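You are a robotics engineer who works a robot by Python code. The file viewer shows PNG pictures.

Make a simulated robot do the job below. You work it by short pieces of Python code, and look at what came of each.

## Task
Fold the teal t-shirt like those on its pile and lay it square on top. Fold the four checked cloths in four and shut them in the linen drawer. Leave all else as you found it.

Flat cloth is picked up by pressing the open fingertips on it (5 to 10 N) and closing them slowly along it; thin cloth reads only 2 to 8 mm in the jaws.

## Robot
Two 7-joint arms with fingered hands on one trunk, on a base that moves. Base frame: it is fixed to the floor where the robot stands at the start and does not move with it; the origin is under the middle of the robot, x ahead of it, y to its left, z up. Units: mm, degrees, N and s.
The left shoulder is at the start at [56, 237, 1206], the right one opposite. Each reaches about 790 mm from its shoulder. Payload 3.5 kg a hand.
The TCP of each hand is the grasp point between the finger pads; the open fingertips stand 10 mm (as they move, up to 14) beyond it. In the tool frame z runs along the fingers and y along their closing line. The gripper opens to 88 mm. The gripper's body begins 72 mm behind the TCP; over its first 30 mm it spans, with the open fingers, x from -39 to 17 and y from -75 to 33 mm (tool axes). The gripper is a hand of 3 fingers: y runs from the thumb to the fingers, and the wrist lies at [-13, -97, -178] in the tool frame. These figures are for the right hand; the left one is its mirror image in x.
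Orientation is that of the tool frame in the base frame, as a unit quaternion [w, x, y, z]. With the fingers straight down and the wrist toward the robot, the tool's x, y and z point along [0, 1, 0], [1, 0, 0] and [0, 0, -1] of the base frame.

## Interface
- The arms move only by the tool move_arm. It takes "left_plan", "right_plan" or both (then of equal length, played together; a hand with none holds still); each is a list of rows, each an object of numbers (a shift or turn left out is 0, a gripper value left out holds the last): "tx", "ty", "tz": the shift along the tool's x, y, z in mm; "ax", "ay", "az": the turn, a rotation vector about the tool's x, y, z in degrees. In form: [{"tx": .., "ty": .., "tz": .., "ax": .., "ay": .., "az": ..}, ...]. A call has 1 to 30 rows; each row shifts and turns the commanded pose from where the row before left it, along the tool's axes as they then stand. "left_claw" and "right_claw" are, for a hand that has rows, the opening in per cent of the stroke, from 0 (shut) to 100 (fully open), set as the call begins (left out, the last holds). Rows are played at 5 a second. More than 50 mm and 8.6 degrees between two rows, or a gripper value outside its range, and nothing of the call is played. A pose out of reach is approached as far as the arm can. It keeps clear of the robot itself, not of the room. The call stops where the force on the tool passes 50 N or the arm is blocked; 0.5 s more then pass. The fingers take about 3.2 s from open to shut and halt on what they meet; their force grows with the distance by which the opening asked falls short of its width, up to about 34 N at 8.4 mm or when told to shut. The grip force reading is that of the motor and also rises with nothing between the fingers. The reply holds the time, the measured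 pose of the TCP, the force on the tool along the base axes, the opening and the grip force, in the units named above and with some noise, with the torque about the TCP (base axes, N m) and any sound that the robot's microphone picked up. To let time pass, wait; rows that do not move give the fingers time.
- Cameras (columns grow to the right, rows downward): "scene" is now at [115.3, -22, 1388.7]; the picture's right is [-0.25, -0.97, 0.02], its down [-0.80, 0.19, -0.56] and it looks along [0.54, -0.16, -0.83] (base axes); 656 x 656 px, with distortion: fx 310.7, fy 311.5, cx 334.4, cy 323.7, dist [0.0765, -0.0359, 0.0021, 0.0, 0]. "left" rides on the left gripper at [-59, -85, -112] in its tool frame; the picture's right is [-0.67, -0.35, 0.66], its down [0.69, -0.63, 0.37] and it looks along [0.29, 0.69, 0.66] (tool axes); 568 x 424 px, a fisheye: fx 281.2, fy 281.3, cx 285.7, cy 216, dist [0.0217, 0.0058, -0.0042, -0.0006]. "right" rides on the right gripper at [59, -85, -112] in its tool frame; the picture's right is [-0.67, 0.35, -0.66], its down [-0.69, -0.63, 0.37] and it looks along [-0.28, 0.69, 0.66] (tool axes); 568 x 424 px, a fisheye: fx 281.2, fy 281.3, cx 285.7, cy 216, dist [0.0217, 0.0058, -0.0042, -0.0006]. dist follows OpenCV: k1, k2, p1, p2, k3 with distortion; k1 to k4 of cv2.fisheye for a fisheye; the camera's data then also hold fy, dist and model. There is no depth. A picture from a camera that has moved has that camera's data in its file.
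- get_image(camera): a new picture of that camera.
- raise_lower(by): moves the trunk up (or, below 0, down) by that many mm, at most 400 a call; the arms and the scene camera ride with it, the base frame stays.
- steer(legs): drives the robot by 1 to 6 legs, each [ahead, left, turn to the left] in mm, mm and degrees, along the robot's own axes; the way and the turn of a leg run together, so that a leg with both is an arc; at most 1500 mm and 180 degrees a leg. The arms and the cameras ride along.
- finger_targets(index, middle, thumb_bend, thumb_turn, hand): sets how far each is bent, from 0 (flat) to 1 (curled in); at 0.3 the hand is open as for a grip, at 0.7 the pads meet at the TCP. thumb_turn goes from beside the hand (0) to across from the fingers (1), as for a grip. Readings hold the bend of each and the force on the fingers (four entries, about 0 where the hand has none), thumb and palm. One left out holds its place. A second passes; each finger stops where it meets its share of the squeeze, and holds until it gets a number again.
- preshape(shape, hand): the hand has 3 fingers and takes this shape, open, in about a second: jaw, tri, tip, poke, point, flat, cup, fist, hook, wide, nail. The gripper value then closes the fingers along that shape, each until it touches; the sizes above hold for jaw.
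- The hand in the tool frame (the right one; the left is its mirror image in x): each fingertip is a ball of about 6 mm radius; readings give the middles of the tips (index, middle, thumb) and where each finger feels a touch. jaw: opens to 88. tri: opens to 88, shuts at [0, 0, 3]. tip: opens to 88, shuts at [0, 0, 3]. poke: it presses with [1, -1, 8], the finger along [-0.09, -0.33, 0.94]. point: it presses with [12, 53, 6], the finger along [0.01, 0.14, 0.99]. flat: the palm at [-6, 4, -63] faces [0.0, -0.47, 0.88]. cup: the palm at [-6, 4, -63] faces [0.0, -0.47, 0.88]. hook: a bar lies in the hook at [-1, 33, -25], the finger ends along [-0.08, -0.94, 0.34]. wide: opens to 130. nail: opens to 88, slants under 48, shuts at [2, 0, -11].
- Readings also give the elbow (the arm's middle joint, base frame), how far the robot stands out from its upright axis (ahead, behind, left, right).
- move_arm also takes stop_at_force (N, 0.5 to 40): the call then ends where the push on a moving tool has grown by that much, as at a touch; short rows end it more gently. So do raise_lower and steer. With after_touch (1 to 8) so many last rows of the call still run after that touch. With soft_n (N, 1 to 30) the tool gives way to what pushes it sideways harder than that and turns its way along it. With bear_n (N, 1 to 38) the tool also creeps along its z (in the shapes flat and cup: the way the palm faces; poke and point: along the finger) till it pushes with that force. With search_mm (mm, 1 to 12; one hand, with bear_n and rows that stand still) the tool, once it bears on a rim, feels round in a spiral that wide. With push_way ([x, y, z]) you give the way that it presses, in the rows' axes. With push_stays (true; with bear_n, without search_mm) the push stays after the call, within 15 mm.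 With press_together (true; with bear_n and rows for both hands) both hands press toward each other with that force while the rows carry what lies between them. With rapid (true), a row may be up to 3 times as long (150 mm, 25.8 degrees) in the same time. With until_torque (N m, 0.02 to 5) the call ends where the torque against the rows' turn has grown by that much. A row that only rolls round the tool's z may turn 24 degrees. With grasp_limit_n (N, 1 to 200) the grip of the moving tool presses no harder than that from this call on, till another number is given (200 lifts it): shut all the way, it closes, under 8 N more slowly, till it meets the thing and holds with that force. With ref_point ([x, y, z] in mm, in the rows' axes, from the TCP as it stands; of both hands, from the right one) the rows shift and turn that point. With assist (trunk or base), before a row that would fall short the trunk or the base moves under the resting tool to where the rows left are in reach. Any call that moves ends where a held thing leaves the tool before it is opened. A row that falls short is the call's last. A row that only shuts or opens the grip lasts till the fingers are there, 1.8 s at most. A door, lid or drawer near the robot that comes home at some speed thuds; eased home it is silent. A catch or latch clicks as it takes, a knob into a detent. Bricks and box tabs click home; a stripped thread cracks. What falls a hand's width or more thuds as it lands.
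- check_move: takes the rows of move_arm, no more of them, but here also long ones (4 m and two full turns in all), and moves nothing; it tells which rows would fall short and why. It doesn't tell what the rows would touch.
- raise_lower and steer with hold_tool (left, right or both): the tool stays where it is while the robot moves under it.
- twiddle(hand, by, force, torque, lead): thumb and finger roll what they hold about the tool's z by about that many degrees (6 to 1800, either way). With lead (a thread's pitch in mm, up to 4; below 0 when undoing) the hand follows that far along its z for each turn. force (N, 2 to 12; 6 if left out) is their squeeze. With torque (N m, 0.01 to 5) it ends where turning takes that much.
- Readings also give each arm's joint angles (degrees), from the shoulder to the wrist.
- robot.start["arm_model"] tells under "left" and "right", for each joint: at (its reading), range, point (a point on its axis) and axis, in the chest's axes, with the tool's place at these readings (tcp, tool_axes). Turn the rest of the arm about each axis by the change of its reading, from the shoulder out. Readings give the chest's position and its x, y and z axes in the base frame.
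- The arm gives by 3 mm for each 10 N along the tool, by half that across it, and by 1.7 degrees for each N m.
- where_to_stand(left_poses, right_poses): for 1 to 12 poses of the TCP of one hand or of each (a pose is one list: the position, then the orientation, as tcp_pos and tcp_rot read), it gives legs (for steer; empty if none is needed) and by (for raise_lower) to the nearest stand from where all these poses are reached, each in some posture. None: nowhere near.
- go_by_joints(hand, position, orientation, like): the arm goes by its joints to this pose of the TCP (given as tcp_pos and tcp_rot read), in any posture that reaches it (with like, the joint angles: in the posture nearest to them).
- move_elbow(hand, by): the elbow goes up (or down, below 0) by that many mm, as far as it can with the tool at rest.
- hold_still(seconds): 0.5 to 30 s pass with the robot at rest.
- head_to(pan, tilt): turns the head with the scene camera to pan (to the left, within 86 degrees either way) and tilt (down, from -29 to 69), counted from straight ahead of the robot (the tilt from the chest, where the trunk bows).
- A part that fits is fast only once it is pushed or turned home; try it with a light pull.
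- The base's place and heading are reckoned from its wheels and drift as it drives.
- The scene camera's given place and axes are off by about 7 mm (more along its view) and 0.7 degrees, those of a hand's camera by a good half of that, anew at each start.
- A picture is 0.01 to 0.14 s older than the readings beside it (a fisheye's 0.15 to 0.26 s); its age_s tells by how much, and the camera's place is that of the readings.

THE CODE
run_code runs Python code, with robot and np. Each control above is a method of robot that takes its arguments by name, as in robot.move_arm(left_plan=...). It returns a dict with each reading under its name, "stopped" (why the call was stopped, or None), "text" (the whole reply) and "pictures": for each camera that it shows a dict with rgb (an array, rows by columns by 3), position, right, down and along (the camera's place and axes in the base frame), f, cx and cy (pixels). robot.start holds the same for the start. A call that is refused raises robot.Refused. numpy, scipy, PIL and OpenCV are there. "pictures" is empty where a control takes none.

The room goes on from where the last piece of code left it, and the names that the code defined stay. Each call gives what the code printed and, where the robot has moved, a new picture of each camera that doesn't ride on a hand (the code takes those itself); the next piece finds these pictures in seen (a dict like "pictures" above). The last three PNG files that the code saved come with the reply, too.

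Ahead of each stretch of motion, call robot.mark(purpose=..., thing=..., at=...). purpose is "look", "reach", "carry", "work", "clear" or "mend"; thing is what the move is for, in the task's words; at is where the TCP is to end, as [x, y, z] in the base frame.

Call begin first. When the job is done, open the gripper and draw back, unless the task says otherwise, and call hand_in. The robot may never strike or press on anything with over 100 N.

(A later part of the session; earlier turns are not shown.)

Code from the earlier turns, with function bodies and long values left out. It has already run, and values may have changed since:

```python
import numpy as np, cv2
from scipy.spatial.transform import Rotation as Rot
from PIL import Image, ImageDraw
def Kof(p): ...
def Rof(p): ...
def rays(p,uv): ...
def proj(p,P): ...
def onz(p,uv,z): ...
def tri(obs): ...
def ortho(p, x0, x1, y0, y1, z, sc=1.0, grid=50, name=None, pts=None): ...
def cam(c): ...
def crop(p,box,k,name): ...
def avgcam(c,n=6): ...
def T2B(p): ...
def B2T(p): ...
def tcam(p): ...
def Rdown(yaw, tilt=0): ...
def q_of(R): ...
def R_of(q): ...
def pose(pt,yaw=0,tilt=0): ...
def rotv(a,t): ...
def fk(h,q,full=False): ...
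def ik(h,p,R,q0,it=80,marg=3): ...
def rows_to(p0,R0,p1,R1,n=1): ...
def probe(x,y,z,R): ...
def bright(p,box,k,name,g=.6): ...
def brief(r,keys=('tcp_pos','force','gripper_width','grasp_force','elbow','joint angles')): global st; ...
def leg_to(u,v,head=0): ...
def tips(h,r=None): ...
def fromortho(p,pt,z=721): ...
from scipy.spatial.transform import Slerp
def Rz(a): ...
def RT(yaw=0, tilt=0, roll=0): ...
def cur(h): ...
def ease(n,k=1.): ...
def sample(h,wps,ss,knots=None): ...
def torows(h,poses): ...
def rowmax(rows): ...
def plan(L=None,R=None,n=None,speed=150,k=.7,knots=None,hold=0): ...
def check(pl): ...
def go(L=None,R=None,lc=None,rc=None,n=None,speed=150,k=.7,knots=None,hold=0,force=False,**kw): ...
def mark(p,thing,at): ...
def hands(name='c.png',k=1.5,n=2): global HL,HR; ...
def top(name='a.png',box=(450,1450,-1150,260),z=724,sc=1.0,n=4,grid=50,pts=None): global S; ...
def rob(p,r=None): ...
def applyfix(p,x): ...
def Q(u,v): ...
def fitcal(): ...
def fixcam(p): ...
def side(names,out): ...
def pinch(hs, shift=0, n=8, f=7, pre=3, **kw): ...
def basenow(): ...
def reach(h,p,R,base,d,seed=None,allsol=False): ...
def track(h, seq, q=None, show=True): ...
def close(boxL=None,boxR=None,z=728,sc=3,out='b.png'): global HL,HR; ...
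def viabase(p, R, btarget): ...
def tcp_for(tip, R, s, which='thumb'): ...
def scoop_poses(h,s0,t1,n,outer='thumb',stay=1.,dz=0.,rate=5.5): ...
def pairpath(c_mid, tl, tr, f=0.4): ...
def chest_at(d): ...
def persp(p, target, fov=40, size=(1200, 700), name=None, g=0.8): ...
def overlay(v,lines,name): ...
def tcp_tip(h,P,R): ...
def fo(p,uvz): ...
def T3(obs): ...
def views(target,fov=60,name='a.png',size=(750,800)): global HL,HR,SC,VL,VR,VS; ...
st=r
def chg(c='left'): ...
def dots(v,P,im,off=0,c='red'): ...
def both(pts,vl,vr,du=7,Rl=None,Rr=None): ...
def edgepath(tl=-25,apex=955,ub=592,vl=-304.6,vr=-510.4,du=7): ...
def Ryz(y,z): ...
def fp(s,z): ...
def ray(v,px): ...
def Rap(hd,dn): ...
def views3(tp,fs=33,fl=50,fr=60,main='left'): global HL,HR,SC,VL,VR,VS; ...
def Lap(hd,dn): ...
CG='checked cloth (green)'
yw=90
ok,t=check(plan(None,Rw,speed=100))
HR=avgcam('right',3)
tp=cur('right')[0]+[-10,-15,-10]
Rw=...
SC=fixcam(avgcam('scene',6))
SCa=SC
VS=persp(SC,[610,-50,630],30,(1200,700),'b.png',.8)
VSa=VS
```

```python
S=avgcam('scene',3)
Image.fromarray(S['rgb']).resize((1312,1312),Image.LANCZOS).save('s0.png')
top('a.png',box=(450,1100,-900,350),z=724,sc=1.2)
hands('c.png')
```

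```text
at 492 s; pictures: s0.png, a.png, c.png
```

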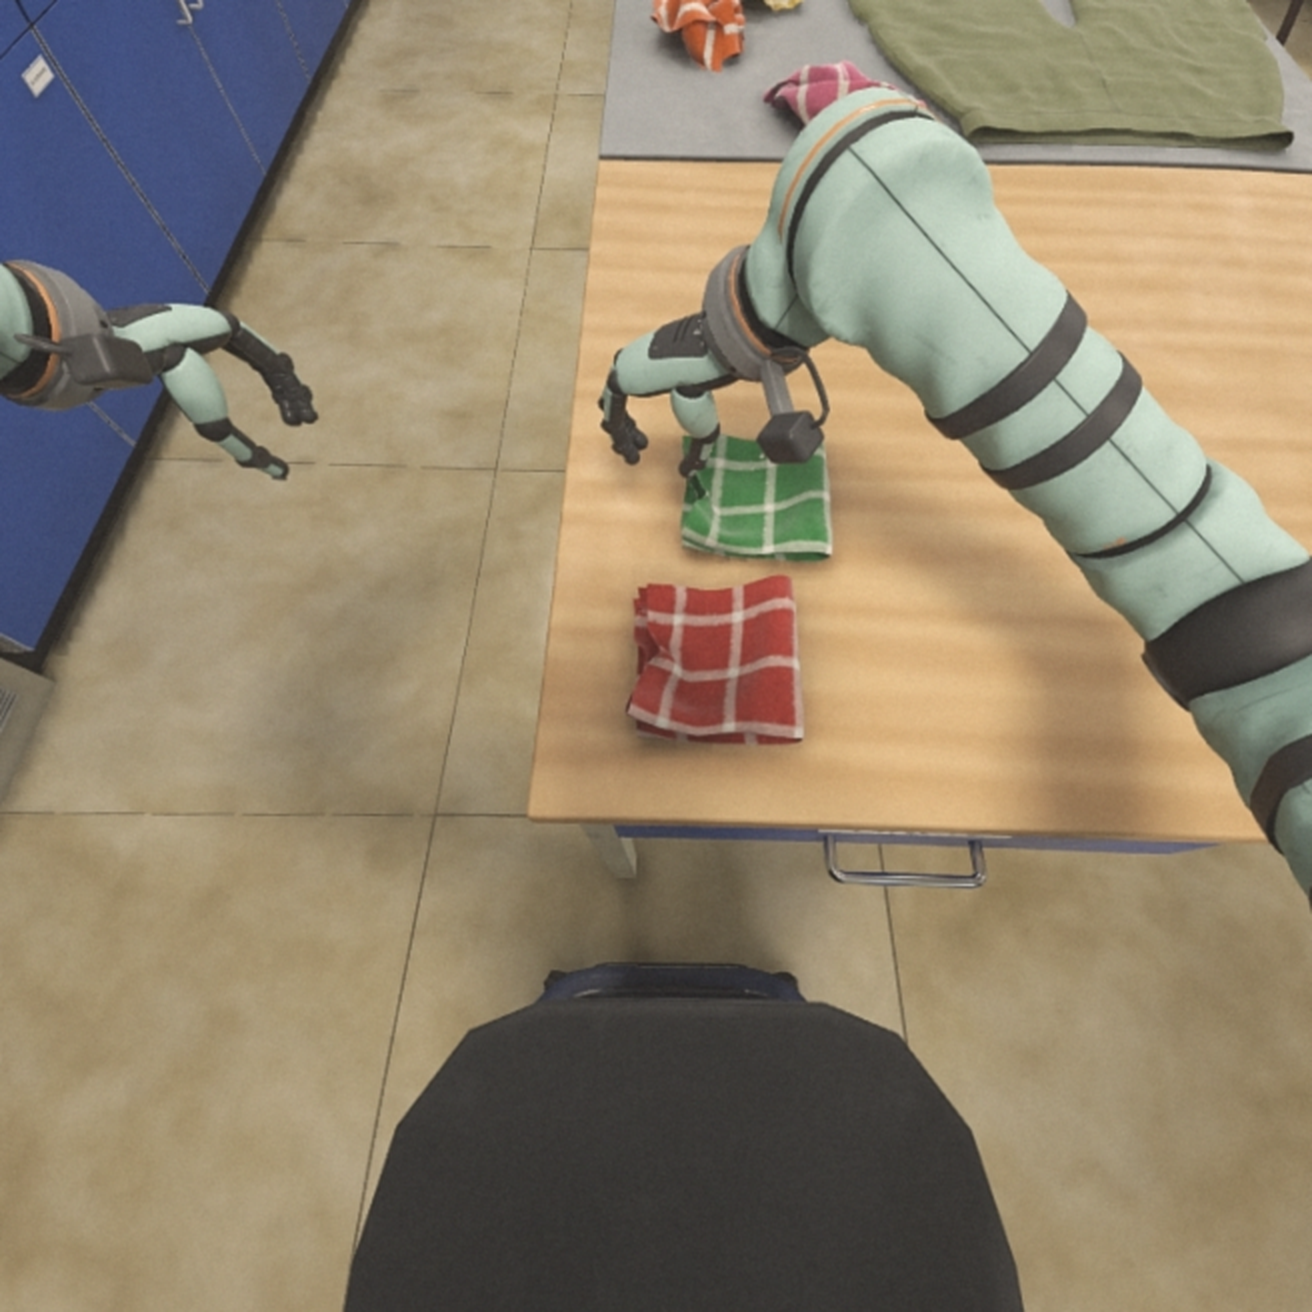

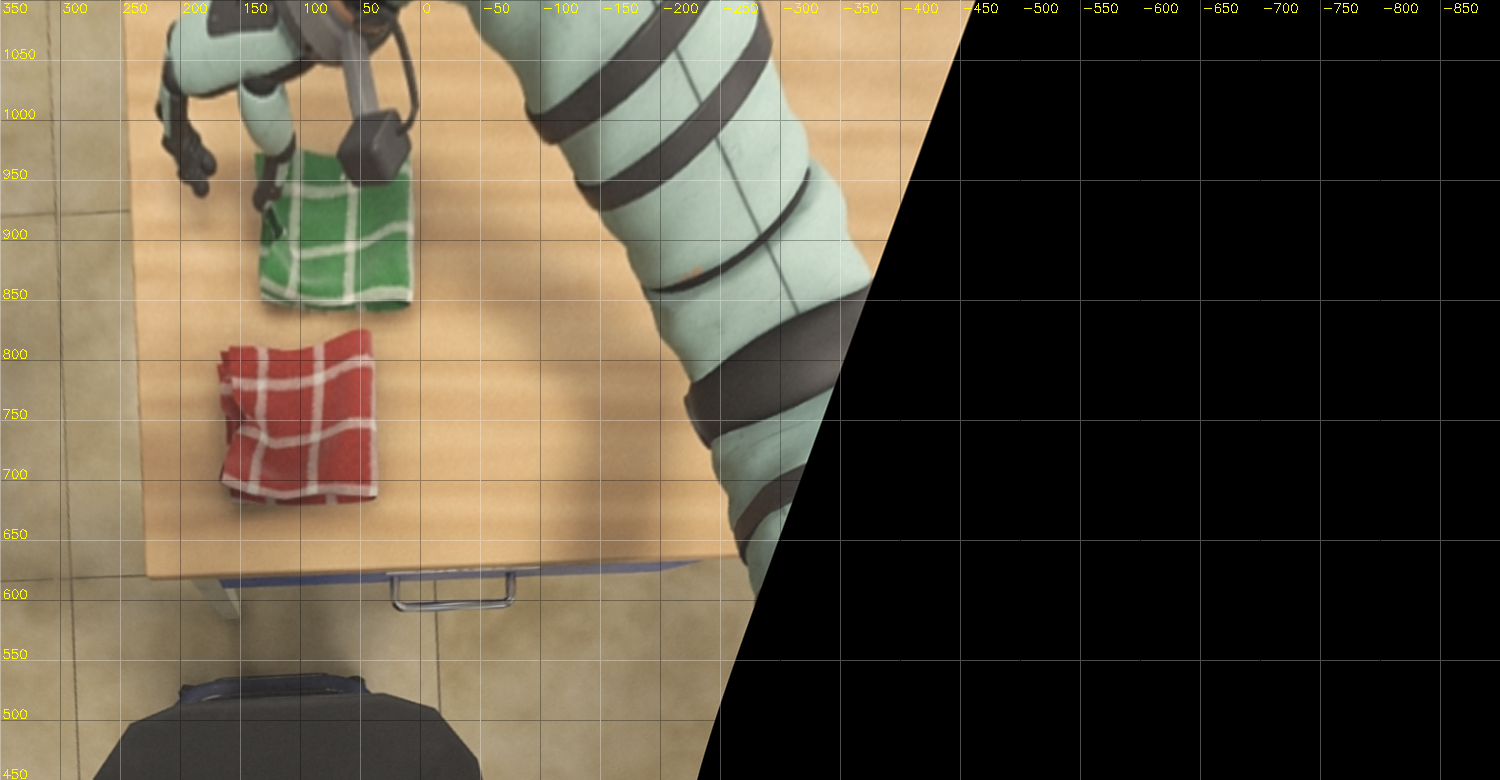

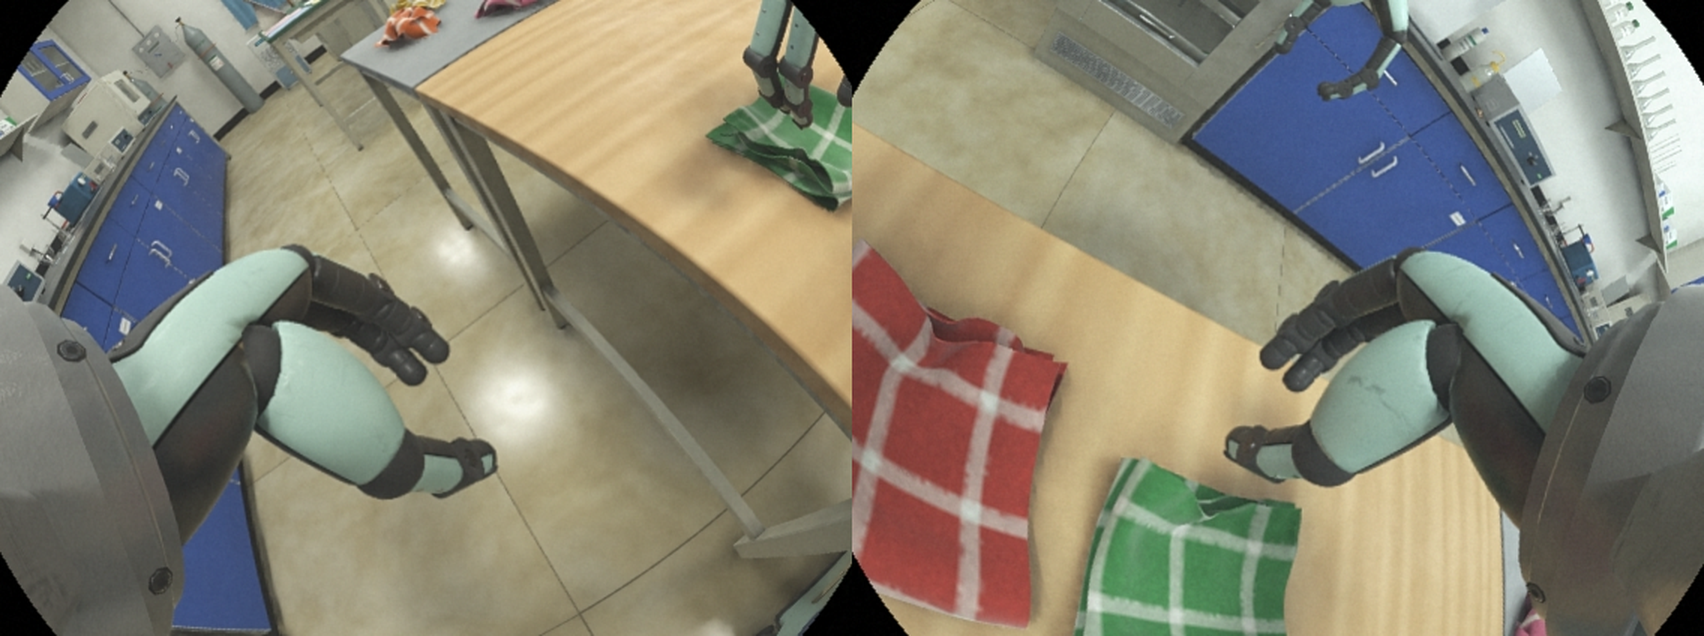

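```python
am=robot.start['arm_model']
print([ (j['range']) for j in am['left']['joints']] if 'joints' in am['left'] else am['left'])
print([ (j['range']) for j in am['right']['joints']] if 'joints' in am['right'] else '')
def tryp(h,p,R,base,d=195,seed=None,lab=''):
    sd=np.array(st[h+'_joint angles'],float) if seed is None else seed
    e,q,el=reach(h,p,R,base,d,seed=sd)
    if e>1: 
        e2,q2,el2=reach(h,p,R,base,d)
        if e2<e-1: e,q,el=e2,q2,el2; lab+=' (other seed)'
    print(lab,h,p,'err',round(e,1),'q',np.round(q).astype(int),'elb',np.round(el))
    return q
for base in [(135,110,2),(135,180,2)]:
    print(base)
    for yaw,roll in [(90,0),(75,0),(75,-8),(85,-12)]:
        tryp('right',[900,25,733],RT(yaw,0,roll),base,lab=f'green {yaw} {roll}')
    tryp('right',[745,58,733],RT(90,0,-2),base,lab='red')
    tryp('right',[535,20,610],RT(90,0,0),base,lab='lay')
for base in [(135,-330,2),(135,-280,2)]:
    print(base)
    for yaw in (90,75,60):
        tryp('left',[745,58,733],RT(yaw,0,2),base,lab=f'red {yaw}')
    tryp('left',[535,20,610],RT(85,0,0),base,lab='lay red')
    tryp('left',[535,140,610],RT(-90,0,0),base,lab='lay blue L')
    tryp('left',[780,-435,733],RT(-78,0,2),base,lab='blue')
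    for yaw in (90,75): tryp('right',[762,-735,733],RT(yaw,0,-2),base,lab=f'purple {yaw}')
    tryp('right',[535,-245,610],RT(90,0,0),base,lab='lay purple')
```

```text
{'at': [67.23, -13.34, 24.26, 104.64, 46.0, -162.7, 59.45], 'range': [[-66.0, 170.0], [-23.0, 147.0], [-147.0, 147.0], [2.0, 144.0], [-164.0, 164.0], [-164.0, 164.0], [-172.0, 172.0]], 'point': [[37.2, 174.5, 0.8], [55.5, 238.3, 12.4], [127.4, 203.3, -29.7], [310.7, 124.9, -104.0], [366.6, 134.0, -26.6], [429.8, 174.6, 152.8], [466.7, 174.5, 112.0]], 'axis': [[0.0006, -0.9557, -0.2944], [0.385, -0.2715, 0.8821], [-0.7953, 0.3874, 0.4663], [-0.2687, -0.9148, 0.3016], [-0.3248, -0.2088, -0.9225], [-0.8889, -0.4393, -0.1298], [-0.6715, 0.0012, 0.741]], 'slides': [False, False, False, False, False, False, False], 'tcp': [542.3, 161.7, -15.6], 'tool_axes': [[0.0011, 1.0, -0.0006], [0.9959, -0.001, 0.0903], [0.0903, -0.0007, -0.9959]]}

(135, 110, 2)
green 90 0 (other seed) right [900, 25, 733] err 43.3 q [ 102   23 -102   10  -47   82   66] elb [574. -92. 961.]
green 75 0 (other seed) right [900, 25, 733] err 24.2 q [ 90  19  -5  23  81 -89 -43] elb [ 568. -106.  930.]
green 75 -8 (other seed) right [900, 25, 733] err 6.9 q [ 99  17  17   5  56 -77 -61] elb [576. -91. 977.]
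green 85 -12 right [900, 25, 733] err 10.5 q [ 91  20 -14  20  88 -83 -61] elb [ 570. -105.  937.]
red right [745, 58, 733] err 0.2 q [ 68  31 -28  77 106 -98 -20] elb [ 521. -196.  844.]
lay right [535, 20, 610] err 0.0 q [ 30  41 -32 117  87 -84 -15] elb [ 358. -291.  759.]
(135, 180, 2)
green 90 0 right [900, 25, 733] err 43.6 q [  89   26   -6   21   91 -103  -56] elb [569. -70. 938.]
green 75 0 right [900, 25, 733] err 24.8 q [ 89  26  -9  20  89 -93 -48] elb [570. -69. 938.]
green 75 -8 right [900, 25, 733] err 4.9 q [ 91  26 -16  16  93 -84 -58] elb [572. -63. 948.]
green 85 -12 right [900, 25, 733] err 9.5 q [ 96  24  -8   5  88 -85 -74] elb [576. -51. 971.]
red right [745, 58, 733] err 0.0 q [  64   39  -24   79  112 -102  -24] elb [ 504. -169.  845.]
lay right [535, 20, 610] err 0.3 q [ 23  48 -22 117  96 -84 -26] elb [ 325. -259.  779.]
(135, -330, 2)
red 90 left [745, 58, 733] err 0.2 q [  88   61  -76   78  104 -125  169] elb [494.  98. 976.]
red 75 left [745, 58, 733] err 0.0 q [  61   48  -28   85   80 -145  152] elb [459.  89. 861.]
red 60 left [745, 58, 733] err 0.2 q [  57   51  -25   91   70 -131  129] elb [440. 105. 854.]
lay red (other seed) left [535, 20, 610] err 0.0 q [  15   11   -2  120   30 -148  138] elb [246. -34. 693.]
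lay blue L left [535, 140, 610] err 0.0 q [  18   50   14   79  127 -125  -57] elb [275. 145. 798.]
blue left [780, -435, 733] err 0.1 q [ 89   2 -32  39  85 -79 -21] elb [ 531. -174.  903.]
purple 90 right [762, -735, 733] err 0.2 q [  67   55  -12   39  130 -124  -56] elb [ 495. -744.  909.]
purple 75 right [762, -735, 733] err 0.1 q [  58   57   -7   53  124 -111  -45] elb [ 464. -766.  888.]
lay purple right [535, -245, 610] err 0.0 q [ 47  18 -49 102  71 -83   1] elb [ 427. -598.  740.]
(135, -280, 2)
red 90 left [745, 58, 733] err 0.2 q [ 112   54 -113   79  115 -104  169] elb [ 526.   96. 1050.]
red 75 left [745, 58, 733] err 0.0 q [  65   45  -34   86   89 -155  165] elb [475. 119. 861.]
red 60 left [745, 58, 733] err 0.0 q [  60   46  -30   93   75 -140  140] elb [457. 132. 850.]
lay red left [535, 20, 610] err 0.2 q [  17    9  -10  120   38 -161  155] elb [254.   1. 691.]
lay blue L left [535, 140, 610] err 0.0 q [  16   48   11   89  124 -119  -52] elb [264. 188. 788.]
blue left [780, -435, 733] err 5.0 q [101  -7 -33  15  87 -69 -32] elb [ 519. -185.  950.]
purple 90 right [762, -735, 733] err 5.8 q [  78   52   10   15  103 -131  -69] elb [ 521. -675.  947.]
purple 75 right [762, -735, 733] err 0.0 q [  65   58   -7   35  123 -116  -55] elb [ 482. -710.  912.]
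lay purple right [535, -245, 610] err 0.0 q [ 43  25 -45 109  74 -84  -2] elb [ 411. -590.  740.]
at 492 s; pictures: none, as the robot has not moved
```

```python
def longrows(h,poses):
    p,R=cur(h); out=[]
    for p1,R1 in poses:
        p1=np.array(p1,float); d=R.T@(p1-p); a=Rot.from_matrix(R.T@R1).as_rotvec(degrees=True)
        out.append(dict(tx=d[0],ty=d[1],tz=d[2],ax=a[0],ay=a[1],az=a[2])); p,R=p1,R1
    return [{k:float(v) for k,v in r.items()} for r in out]
b=np.array(basenow()); print(b)
def rel(x,y,z): return Rz(b[2])@np.array([x,y,0.])+[b[0],b[1],z]
for z in (700,620):
    R=Rz(b[2])@RT(90,45,0)
    ps=[(rel(420,-100,z+60),R),(rel(330,0,z),R)]+[(rel(x,0,z),R) for x in range(310,60,-15)]
    c=robot.check_move(right_plan=longrows('right',ps)); print(z,c['text'])
print(S['position'], st['chest position'])
for k in robot.start: 
    if k not in ('pictures','arm_model','text'): print(k, robot.start[k])
```

```text
[300.1 109.6   2.8]
700 every row is in reach
right fingertips at the last pose, as now bent (base frame): [[377.0, 84.0, 713.0], [391.0, 82.0, 714.0], [380.0, 53.0, 685.0]]
620 right hand would fall short: row 9, 10, 11, 12, 13, 14, 15, 16, 17, 18, 19 (row 9: the arm would meet the robot's body; short by 15.0 mm and 0.0 degrees; no clear posture reaches the last pose from here; it does with the base 0.0 mm ahead and 200.0 to the left; with assist the robot looks for a place from which the rows are in reach)
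right fingertips at the last pose, as now bent (base frame): [[377.0, 84.0, 633.0], [391.0, 82.0, 634.0], [379.0, 53.0, 605.0]]
[ 553.3   55.  1164.8] [383.2, 67.9, 1004.2]
stopped None
t 0.0
left_tcp_pos [540.4, 158.9, 1132.5]
left_tcp_rot [-0.001, 0.708, 0.706, 0.0]
left_force [0.0, 0.0, 0.0]
left_ft_torque [0.0, 0.0, 0.0]
left_gripper_width 87.6
left_grasp_force 0.0
left_shape jaw
left_bend [0.3, 0.3, 0.3, 0.97]
left_finger forces [0.1, 0.0, 0.0, 0.0, 0.1, 0.0]
left_fingertips [[-4.7, 48.7, 1.9], [9.4, 50.1, 3.3], [0.1, -50.3, 1.7]]
left_joint angles [67.2, -13.3, 24.3, 104.6, 46.0, -162.7, 59.4]
left_elbow [299.0, 124.0, 1067.0]
right_tcp_pos [386.2, -287.5, 842.6]
right_tcp_rot [-0.001, 0.706, 0.708, -0.002]
right_force [0.0, 0.0, 0.0]
right_ft_torque [0.0, 0.0, 0.0]
right_gripper_width 87.6
right_grasp_force 0.1
right_shape jaw
right_bend [0.3, 0.3, 0.3, 0.97]
right_finger forces [0.0, 0.1, 0.0, 0.0, 0.1, 0.0]
right_fingertips [[5.0, 49.1, 2.4], [-9.5, 49.6, 3.4], [-0.2, -51.0, 1.4]]
right_joint angles [3.0, 53.1, -20.0, 127.9, 46.5, -82.9, 68.6]
right_elbow [61.0, -475.0, 1006.0]
trunk travel left (down, up) [-274.0, 180.0]
robot x, y, heading [-1.6, 2.0, 0.2]
stands out [600.0, 230.0, 320.0, 550.0]
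chest position [-0.9, -1.5, 1198.6]
chest axes [[0.996, 0.0001, -0.0896], [0.0, 1.0, 0.0012], [0.0896, -0.0012, 0.996]]
head pan, tilt [-14.5, 50.9]
at 492 s; pictures: scene
```

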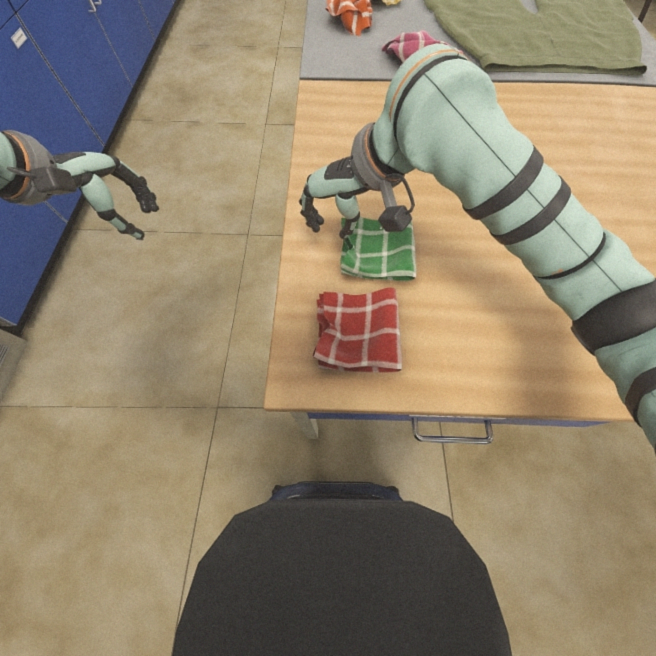

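```python
import re
def probe(z,y,R0):
    R=Rz(b[2])@R0; xs=list(range(300,60,-10))
    ps=[(rel(420,-100,760),R),(rel(330,y,z),R)]+[(rel(x,y,z),R) for x in xs]
    c=robot.check_move(right_plan=longrows('right',ps))['text']
    m=re.search(r'\(row (\d+): ([^;]*); short by ([\d.]+)',c)
    if m: i=int(m.group(1)); print('z',z,'y',y,'first short at x',xs[i-3] if i>=3 else 'early',m.group(2),m.group(3))
    else: print('z',z,'y',y,'free')
for z in (680,660,640,620,590,560):
    probe(z,0,RT(90,45,0))
for y in (-60,-120,-180):
    probe(600,y,RT(90,45,0))
```

```text
z 680 y 0 free
z 660 y 0 first short at x 160 the arm would meet the robot's body 8.0
z 640 y 0 first short at x 220 the arm would meet the robot's body 4.0
z 620 y 0 first short at x 230 the arm would meet the robot's body 5.0
z 590 y 0 first short at x 230 the arm would meet the robot's body 5.0
z 560 y 0 first short at x 230 the arm would meet the robot's body 5.0
z 600 y -60 first short at x 190 the arm would meet the robot's body 8.0
z 600 y -120 first short at x 190 the arm would meet the robot's body 10.0
z 600 y -180 first short at x 160 the arm would meet the robot's body 13.0
at 492 s; pictures: scene
```

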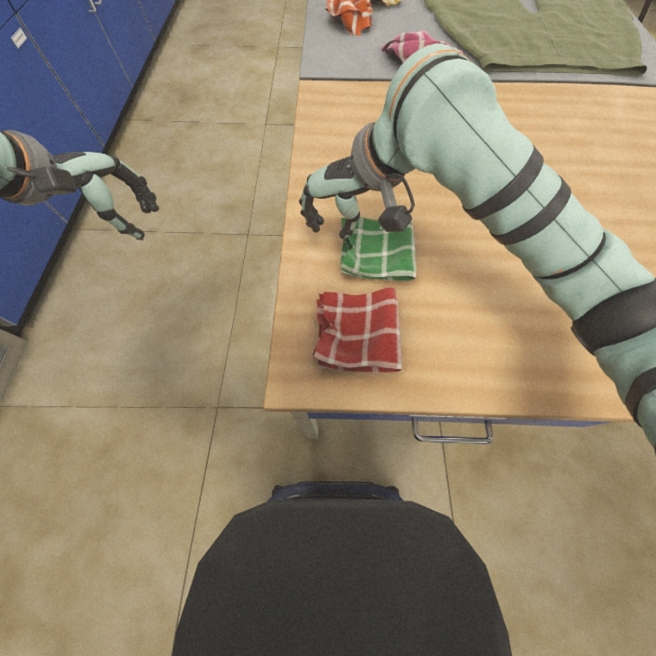

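```python
for base in [(180,140,2)]:
    tryp('right',[900,25,733],RT(88,0,-2),base,lab='green')
    tryp('right',[745,58,733],RT(90,0,-2),base,lab='red')
mark('reach','linen drawer',[597,-47,623])
r=robot.steer(legs=[leg_to(180,140,2)]); brief(r); print(basenow())
SC=fixcam(avgcam('scene',4)); VS=persp(SC,[597,-47,623],24,(1200,800),'a.png',.85)
Image.fromarray(SC['rgb']).resize((1312,1312),Image.LANCZOS).save('s0.png')
Image.fromarray(VSa['rgb']).save('b.png')
```

```text
green right [900, 25, 733] err 0.5 q [ 95  23 -22  11 105 -96 -59] elb [619. -79. 958.]
red right [745, 58, 733] err 0.0 q [ 60  38 -26  92 108 -99 -14] elb [ 537. -211.  830.]
t 494.1 stopped None base [193.4, 115.7, -5.2] chest [268.1, 113.5, 1004.1] pitch 19.5 out [620.0, 260.0, 550.0, 360.0]
  left T [731.9 436.7 828.4] F [-1.1 -1.4 -0.7] w 36.0 g 0.0 elb [423.  625.1 865. ] q [  44   60   -3  116   92 -103   72] ff [0.0, 0.0, 0.0, 0.0, 0.1, 0.0]
  right T [742.6 181.7 814.4] F [1.9 0.4 0.6] w 28.8 g 0.1 elb [ 584.5 -137.8  868. ] q [ 75  29 -34  97  92 -99  26] ff [0.1, 0.1, 0.1, 0.1, 0.0, 0.0]
(np.float64(177.6163059281785), np.float64(138.71733081496234), np.float64(1.8999999999999995))
at 494 s; pictures: scene, a.png, s0.png, b.png
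```

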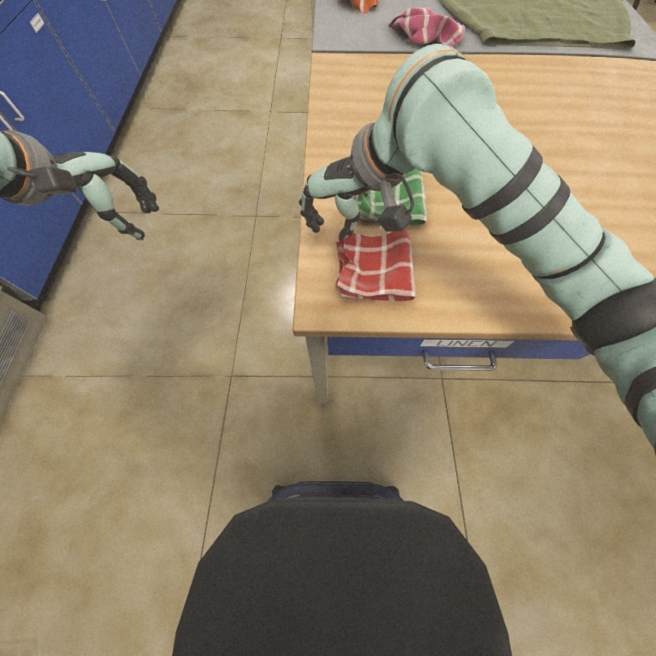

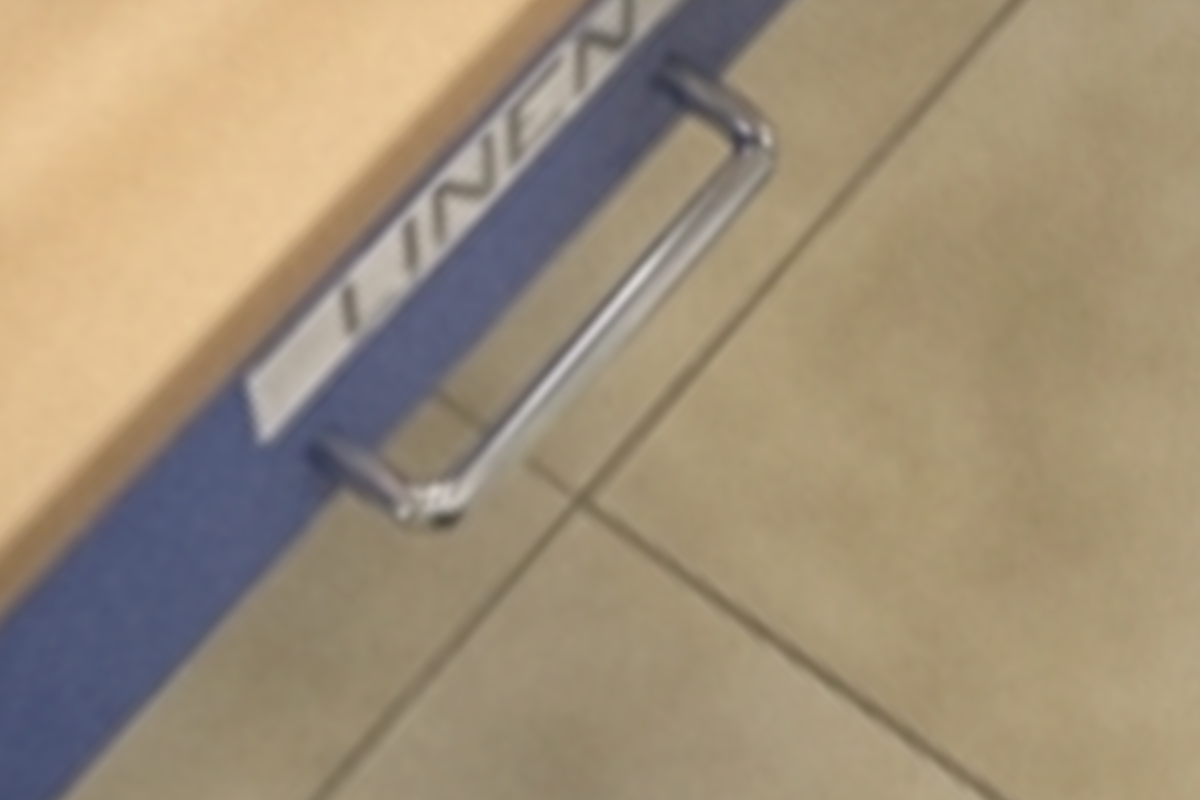

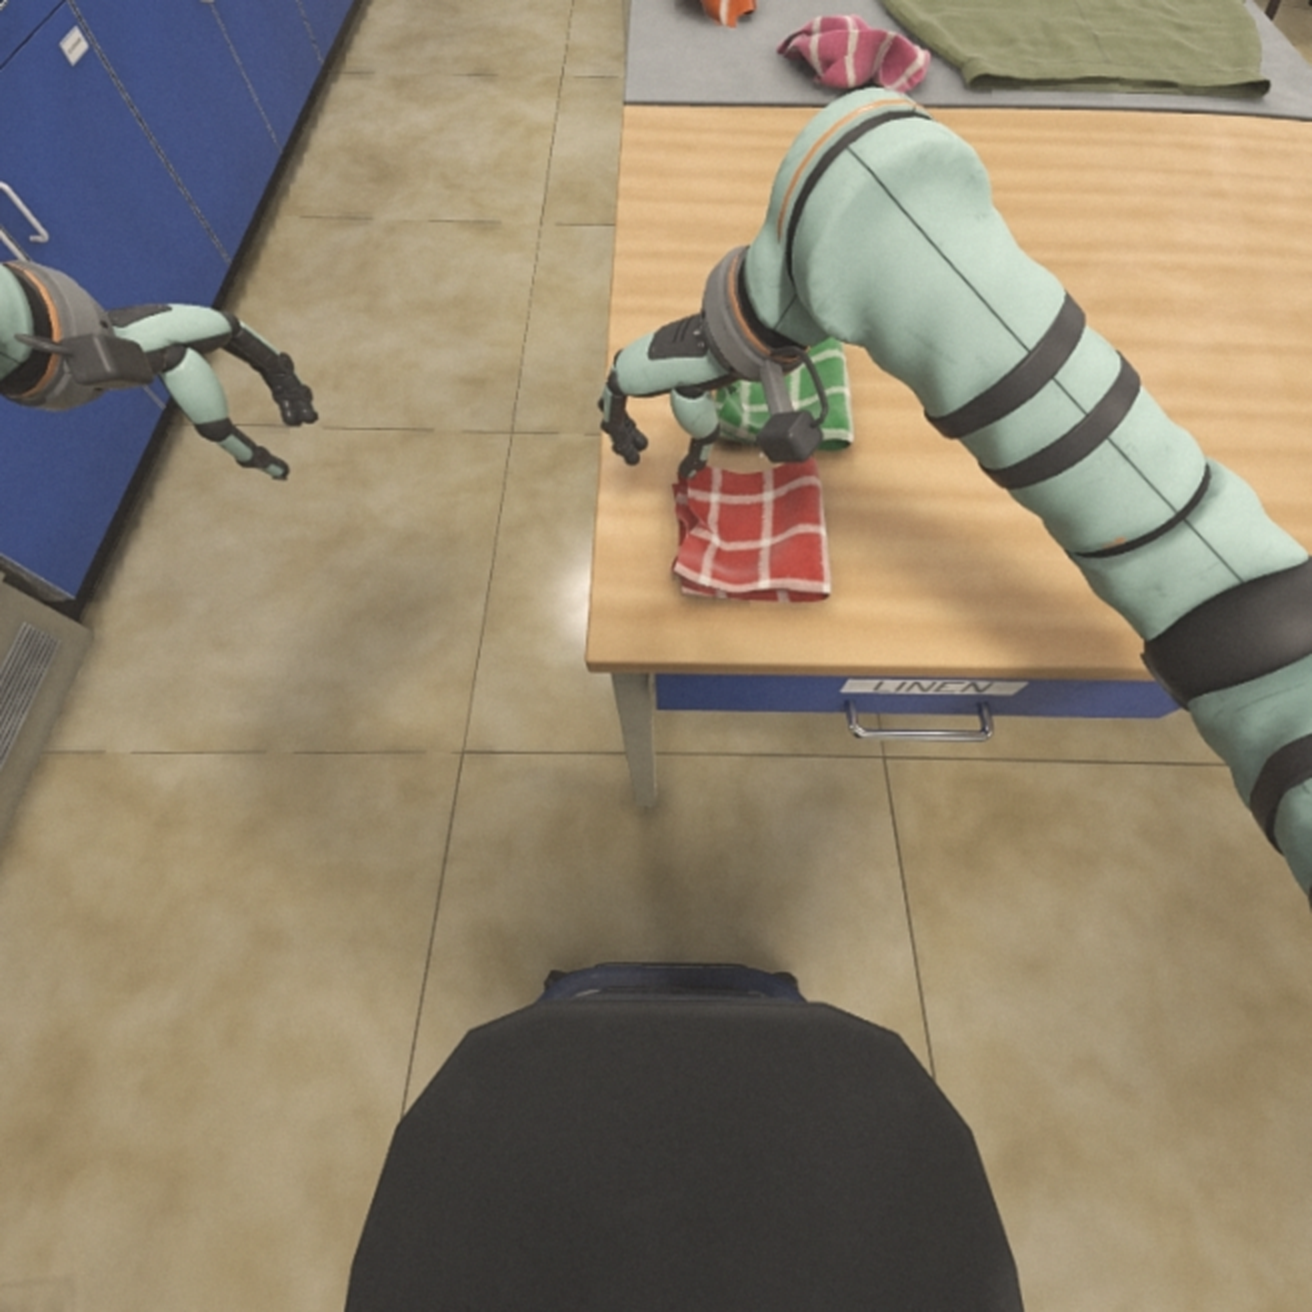

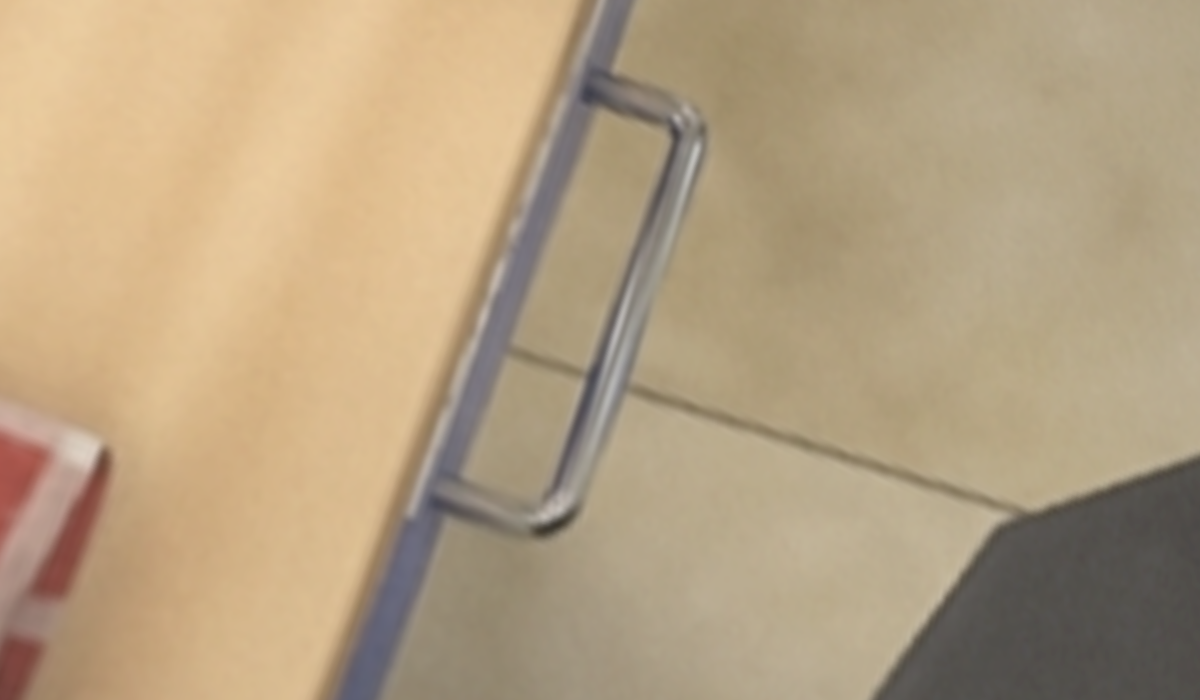

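```python
A=T3([(VSa,(550,520)),(VS,(432,510))]); Bc=T3([(VSa,(691,120)),(VS,(758,142))])
Fa=T3([(VSa,(438,490)),(VS,(322,448))]); Fb=T3([(VSa,(590,85)),(VS,(668,75))])
# odometry check with the table corner / red corner in both views
ortho(tcam(SCa),560,860,-150,280,722,sc=2.5,grid=25,name='l.png'); ortho(tcam(SC),560,860,-150,280,722,sc=2.5,grid=25,name='r.png'); side(['l.png','r.png'],'a.png')
def RH(a,phi,hd=2):
    # right/left hand on a bar along v: pitched a below forward, wrist leaning phi to the right (phi<0: left)
    a=np.radians(a); p=np.radians(phi); y=np.array([np.sin(a),0,np.cos(a)]); z0=np.array([np.cos(a),0,-np.sin(a)])
    return Rz(hd)@Ryz(y,z0*np.cos(p)+np.array([0,1,0])*np.sin(p))
H=(A+Bc)/2; dv=Rz(2)@np.array([1.,0,0])
for a,phi in [(55,0),(55,15),(55,25),(45,20),(35,20)]:
    R=RH(a,phi); print(a,phi)
    ps=[([620,60,800],RT(45,-10,0)),(H-R[:,2]*70,R),(H,R),(H-dv*110,R),(H-dv*220,R)]
    print(robot.check_move(right_plan=longrows('right',ps))['text'].split('\n')[0])
    track('right',[None]+[(p,Rr,basenow(),195) for p,Rr in ps])
```

```text
[606.7  -5.  623.7] [0.6 0.6]
[ 611.  -118.9  625.5] [1.3 1.3]
[637.3  -3.8 614.9] [1.3 1.3]
[ 641.2 -123.6  616.4] [0.9 0.9]
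55 0
right hand would fall short: row 2, 3, 4, 5 (row 2: joint 4 at its end (1 is at the shoulder); short by 142.0 mm and 49.0 degrees; another posture of the arm reaches the last pose; with assist the robot looks for a place from which the rows are in reach)
right [620  60 800] err 0.3 q [  67   52  -39  133   98 -111   74] elb [ 541.1 -259.9  890.2]
right [568.7 -63.4 681.9] err 47.2 q [-27 -20  -2 141  39 -36 -34] elb [114.3   5.3 769.2]
right [608.9 -62.  624.6] err 0.1 q [-16 -18   3 127  38 -29 -36] elb [150.5 -11.1 739.5]
right [498.9 -65.8 624.6] err 0.0 q [-39  -2 -10 133  44  -7 -45] elb [ 47.6 -74.4 810.9]
right [389.  -69.7 624.6] err 0.0 q [-54  20 -23 130  35  27 -47] elb [   4.7 -166.4  902.1]
55 15
right hand would fall short: row 2, 3, 4, 5 (row 2: joint 4 at its end (1 is at the shoulder); short by 150.0 mm and 48.0 degrees; another posture of the arm reaches the last pose; with assist the robot looks for a place from which the rows are in reach)
right [620  60 800] err 0.3 q [  67   52  -39  133   98 -111   74] elb [ 541.1 -259.9  890.2]
right [570.7 -81.4 680. ] err 33.7 q [-23  15   0 138  38 -27   2] elb [ 111.2 -176.5  763. ]
right [608.9 -62.  624.6] err 0.2 q [-14  12  -4 125  35 -21  -2] elb [ 151.1 -162.1  733.3]
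right [498.9 -65.8 624.6] err 0.0 q [-34  20 -11 131  32  -1 -10] elb [  64.9 -191.   812.8]
right [389.  -69.7 624.6] err 0.0 q [-51  30 -19 129  22  26 -16] elb [  24.6 -221.4  903.6]
55 25
right hand would fall short: row 2, 3 (row 2: joint 4 at its end (1 is at the shoulder); short by 150.0 mm and 46.0 degrees; another posture of the arm reaches the last pose; with assist the robot looks for a place from which the rows are in reach)
right [620  60 800] err 0.3 q [  67   52  -39  133   98 -111   74] elb [ 541.1 -259.9  890.2]
right [573.5 -92.8 676.6] err 22.9 q [-22  33  -1 132  49 -12   5] elb [ 135.6 -264.4  794.9]
right [608.9 -62.  624.6] err 0.3 q [-12  27  -8 121  45 -11   1] elb [ 173.3 -235.8  752. ]
right [498.9 -65.8 624.6] err 0.0 q [-30  35 -15 127  39   9  -6] elb [  99.3 -262.8  826.5]
right [389.  -69.7 624.6] err 0.0 q [-45  43 -23 126  25  34 -11] elb [  63.  -280.1  903.8]
45 20
right hand would fall short: row 2, 3, 4, 5 (row 2: joint 4 at its end (1 is at the shoulder); short by 164.0 mm and 55.0 degrees; another posture of the arm reaches the last pose; with assist the robot looks for a place from which the rows are in reach)
right [620  60 800] err 0.3 q [  67   52  -39  133   98 -111   74] elb [ 541.1 -259.9  890.2]
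right [563.2 -87.5 671.1] err 31.7 q [-24  33  -8 129  52   7 -20] elb [ 121.9 -256.7  799.4]
right [608.9 -62.  624.6] err 0.2 q [-13  27 -13 117  50   7 -22] elb [ 168.6 -233.7  753.2]
right [498.9 -65.8 624.6] err 0.0 q [-29  37 -21 123  39  28 -24] elb [ 106.5 -266.9  822.8]
right [389.  -69.7 624.6] err 0.0 q [-42  42 -29 120  22  50 -26] elb [  68.8 -277.4  887.2]
35 20
right hand would fall short: row 2, 3, 4, 5 (row 2: joint 4 at its end (1 is at the shoulder); short by 176.0 mm and 62.0 degrees; another posture of the arm reaches the last pose; with assist the robot looks for a place from which the rows are in reach)
right [620  60 800] err 0.3 q [  67   52  -39  133   98 -111   74] elb [ 541.1 -259.9  890.2]
right [555.8 -87.8 662.3] err 32.2 q [-19  46 -23 121  47  39 -31] elb [ 163.3 -308.   818.5]
right [608.9 -62.  624.6] err 0.2 q [ -7  39 -26 111  48  35 -31] elb [ 207.6 -280.8  768.5]
right [498.9 -65.8 624.6] err 0.0 q [-22  43 -31 116  34  50 -32] elb [ 142.5 -292.9  816.9]
right [389.  -69.7 624.6] err 0.0 q [-35  45 -37 113  17  68 -35] elb [  95.3 -290.7  864.3]
at 494 s; pictures: scene
```

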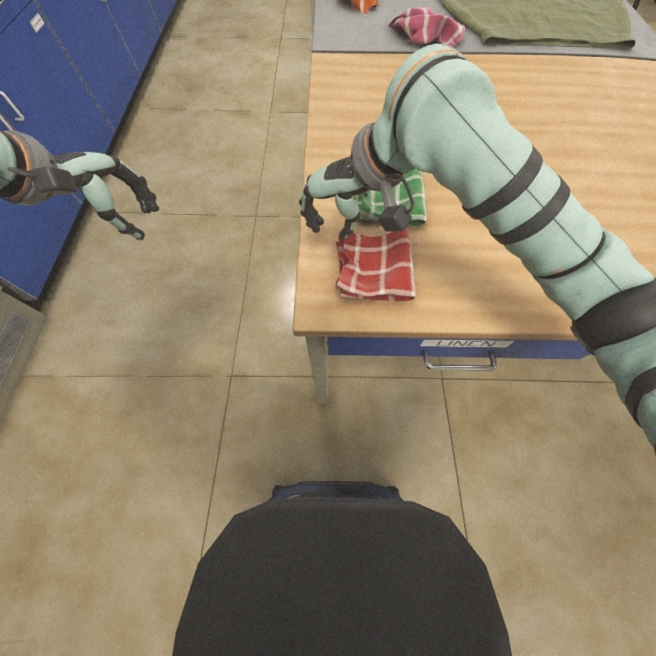

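```python
H=np.array([607.,-62,621]); RHd=RH(58,25)
def slerpR(Ra,Rb,t): return Slerp([0,1],Rot.from_matrix([Ra,Rb]))(t).as_matrix()
R0=cur('right')[1]
for wp in [
  [([650,20,805],slerpR(R0,RHd,.12)),([575,-100,755],slerpR(R0,RHd,.45)),(H-RHd[:,2]*48,RHd)],
  [([660,0,805],slerpR(R0,RHd,.12)),([585,-125,755],slerpR(R0,RHd,.5)),(H-RHd[:,2]*48,RHd)],
  [([660,0,805],slerpR(R0,RHd,.1)),([580,-110,745],slerpR(R0,RHd,.4)),([572,-100,690],slerpR(R0,RHd,.75)),(H-RHd[:,2]*48,RHd)]]:
    pl=plan(R=wp,speed=130); print(len(pl['right_plan']),check(pl))
    ss=sample('right',wp,np.linspace(0,1,12),None)
    q=track('right',[None]+[(p,Rr,basenow(),195) for p,Rr in ss[1:]])
```

```text
21 (True, 'every row is in reach')
right [721.4 143.4 813.8] err 0.1 q [ 70  34 -32 106  93 -98  28] elb [ 567.9 -176.   856.9]
right [700.4 106.3 812.3] err 0.1 q [ 64  40 -29 114  94 -98  30] elb [ 546.6 -214.8  849. ]
right [679.7  70.3 809.8] err 0.1 q [ 58  46 -25 122  96 -97  31] elb [ 519.5 -251.   843.4]
right [659.2  35.4 806.6] err 0.1 q [ 50  51 -19 128  97 -94  29] elb [ 486.5 -284.1  839.8]
right [637.6  -0.4 802. ] err 0.1 q [ 39  55 -10 134  97 -90  27] elb [ 438.9 -314.4  833. ]
right [611.6 -42.2 792.1] err 0.2 q [ 21  56   4 139  96 -85  21] elb [ 367.  -335.9  820.2]
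right [588.2 -79.2 777.5] err 0.3 q [  4  57  14 141  95 -72  11] elb [ 292.3 -352.   830.5]
right [575.5 -99.2 759.5] err 0.3 q [ -8  57  17 141  92 -60   4] elb [ 242.2 -355.3  844.7]
right [575.2 -99.6 735.7] err 0.1 q [-12  44  15 140  82 -54   2] elb [ 198.3 -315.3  806.3]
right [577.5 -95.6 700.3] err 0.1 q [-16  29  11 137  73 -45  -4] elb [ 157.6 -252.2  770.9]
right [584.7 -83.1 657.9] err 0.2 q [-18  16   5 130  68 -32 -14] elb [ 136.1 -184.9  748.9]
19 (True, 'every row is in reach')
right [725.1 138.5 813.9] err 0.1 q [ 70  35 -32 105  93 -98  27] elb [ 567.2 -178.7  857.3]
right [707.   96.9 812.3] err 0.1 q [ 64  41 -28 113  95 -98  28] elb [ 544.5 -219.7  849.9]
right [688.5  56.9 809.9] err 0.1 q [ 57  47 -23 120  97 -96  27] elb [ 515.5 -257.5  845. ]
right [669.6  18.6 806.8] err 0.1 q [ 49  52 -16 126  99 -94  25] elb [ 480.5 -291.1  842.1]
right [649.1 -19.9 802.3] err 0.1 q [ 37  56  -7 131 100 -89  22] elb [ 431.  -320.4  835.2]
right [623.  -64.3 792.3] err 0.2 q [ 19  55   8 136 100 -84  16] elb [ 356.6 -338.   819.6]
right [ 598.7 -103.6  777.4] err 0.2 q [  4  49  20 137 101 -81   8] elb [ 283.  -330.3  800.8]
right [ 585.5 -124.3  759.1] err 0.1 q [ -3  41  25 137 100 -77   1] elb [ 234.1 -305.2  781.8]
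right [ 584.8 -122.6  735. ] err 0.1 q [ -7  29  24 137  92 -72  -3] elb [ 198.9 -254.5  752.5]
right [ 584.7 -110.2  699.8] err 0.1 q [-11  13  21 135  84 -64 -10] elb [ 167.5 -180.1  730.2]
right [584.7 -83.1 657.9] err 0.2 q [-14  -3  16 130  78 -53 -23] elb [147.4 -95.4 727.1]
23 (True, 'every row is in reach')
right [725.6 136.4 813.9] err 0.1 q [ 70  35 -32 105  94 -99  27] elb [ 567.1 -179.9  857.9]
right [707.6  93.5 812.3] err 0.1 q [ 64  42 -28 113  96 -98  27] elb [ 544.2 -221.6  851.1]
right [688.6  53.2 809.9] err 0.1 q [ 57  48 -23 120  98 -96  27] elb [ 515.3 -259.4  846.8]
right [668.9  15.6 806.6] err 0.1 q [ 49  53 -16 125 101 -94  24] elb [ 480.8 -292.7  844.4]
right [647.  -21.4 801.1] err 0.1 q [ 37  57  -7 131 101 -90  21] elb [ 432.3 -321.5  837.7]
right [619.9 -62.3 787.3] err 0.2 q [ 20  56   6 135 101 -85  15] elb [ 361.1 -338.7  822.1]
right [594.8 -96.1 767.4] err 0.2 q [  6  50  17 137 100 -82   6] elb [ 290.2 -332.   802.5]
right [ 579.9 -110.   744.8] err 0.1 q [ -2  42  20 138  98 -79   0] elb [ 241.5 -307.8  782.5]
right [ 573.7 -105.7  713.3] err 0.1 q [ -9  26  20 138  88 -71  -6] elb [ 188.2 -242.2  749.1]
right [572.8 -97.2 682.1] err 0.1 q [-13  11  18 135  82 -61 -15] elb [ 153.5 -167.7  733.5]
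right [584.7 -83.1 657.9] err 0.1 q [-15  -2  15 130  78 -52 -23] elb [146.2 -99.7 727.8]
at 494 s; pictures: scene
```

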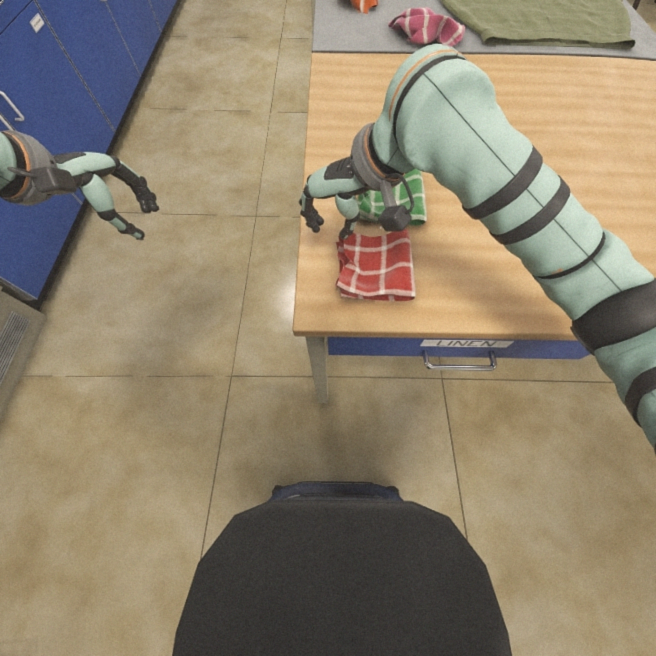

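```python
mark('reach','linen drawer handle',H)
wp=[([655,5,805],slerpR(R0,RHd,.12)),([577,-112,752],slerpR(R0,RHd,.48)),(H-RHd[:,2]*48-np.array([4,0,0]),RHd)]
go(R=wp,speed=130,rc=30)
SC=fixcam(avgcam('scene',4)); HR=avgcam('right',3)
VS=persp(SC,H,26,(750,800),'s.png',.85); VR=persp(HR,H,75,(900,800),'r.png',.85); side(['s.png','r.png'],'a.png')
Image.fromarray(HR['rgb']).resize((1136,848),Image.LANCZOS).save('b.png')
print(B2T(tips('right')))
```

```text
t 498.4 stopped None base [193.5, 115.6, -5.2] chest [265.8, 113.2, 1004.2] pitch 19.4 out [620.0, 260.0, 550.0, 390.0]
  left T [731.3 436.3 829.2] F [-0.2 -0.7  0.2] w 36.0 g 0.0 elb [424.1 624.2 865. ] q [  44   60   -3  115   92 -103   72] ff [0.0, 0.1, 0.0, 0.0, 0.1, 0.0]
  right T [580.4 -83.4 658.6] F [1.  1.3 0.9] w 27.8 g 0.0 elb [ 132.  -137.7  740. ] q [-18   6  11 131  76 -43 -20] ff [0.1, 0.0, 0.0, 0.0, 0.0, 0.0]
  >> right joints allow a turn about the tool's z of: [20.0, -260.0]
[[596.1 -77.2 668.2]
 [600.4 -90.  664.3]
 [564.4 -83.4 646.3]]
at 498 s; pictures: scene, a.png, b.png
```

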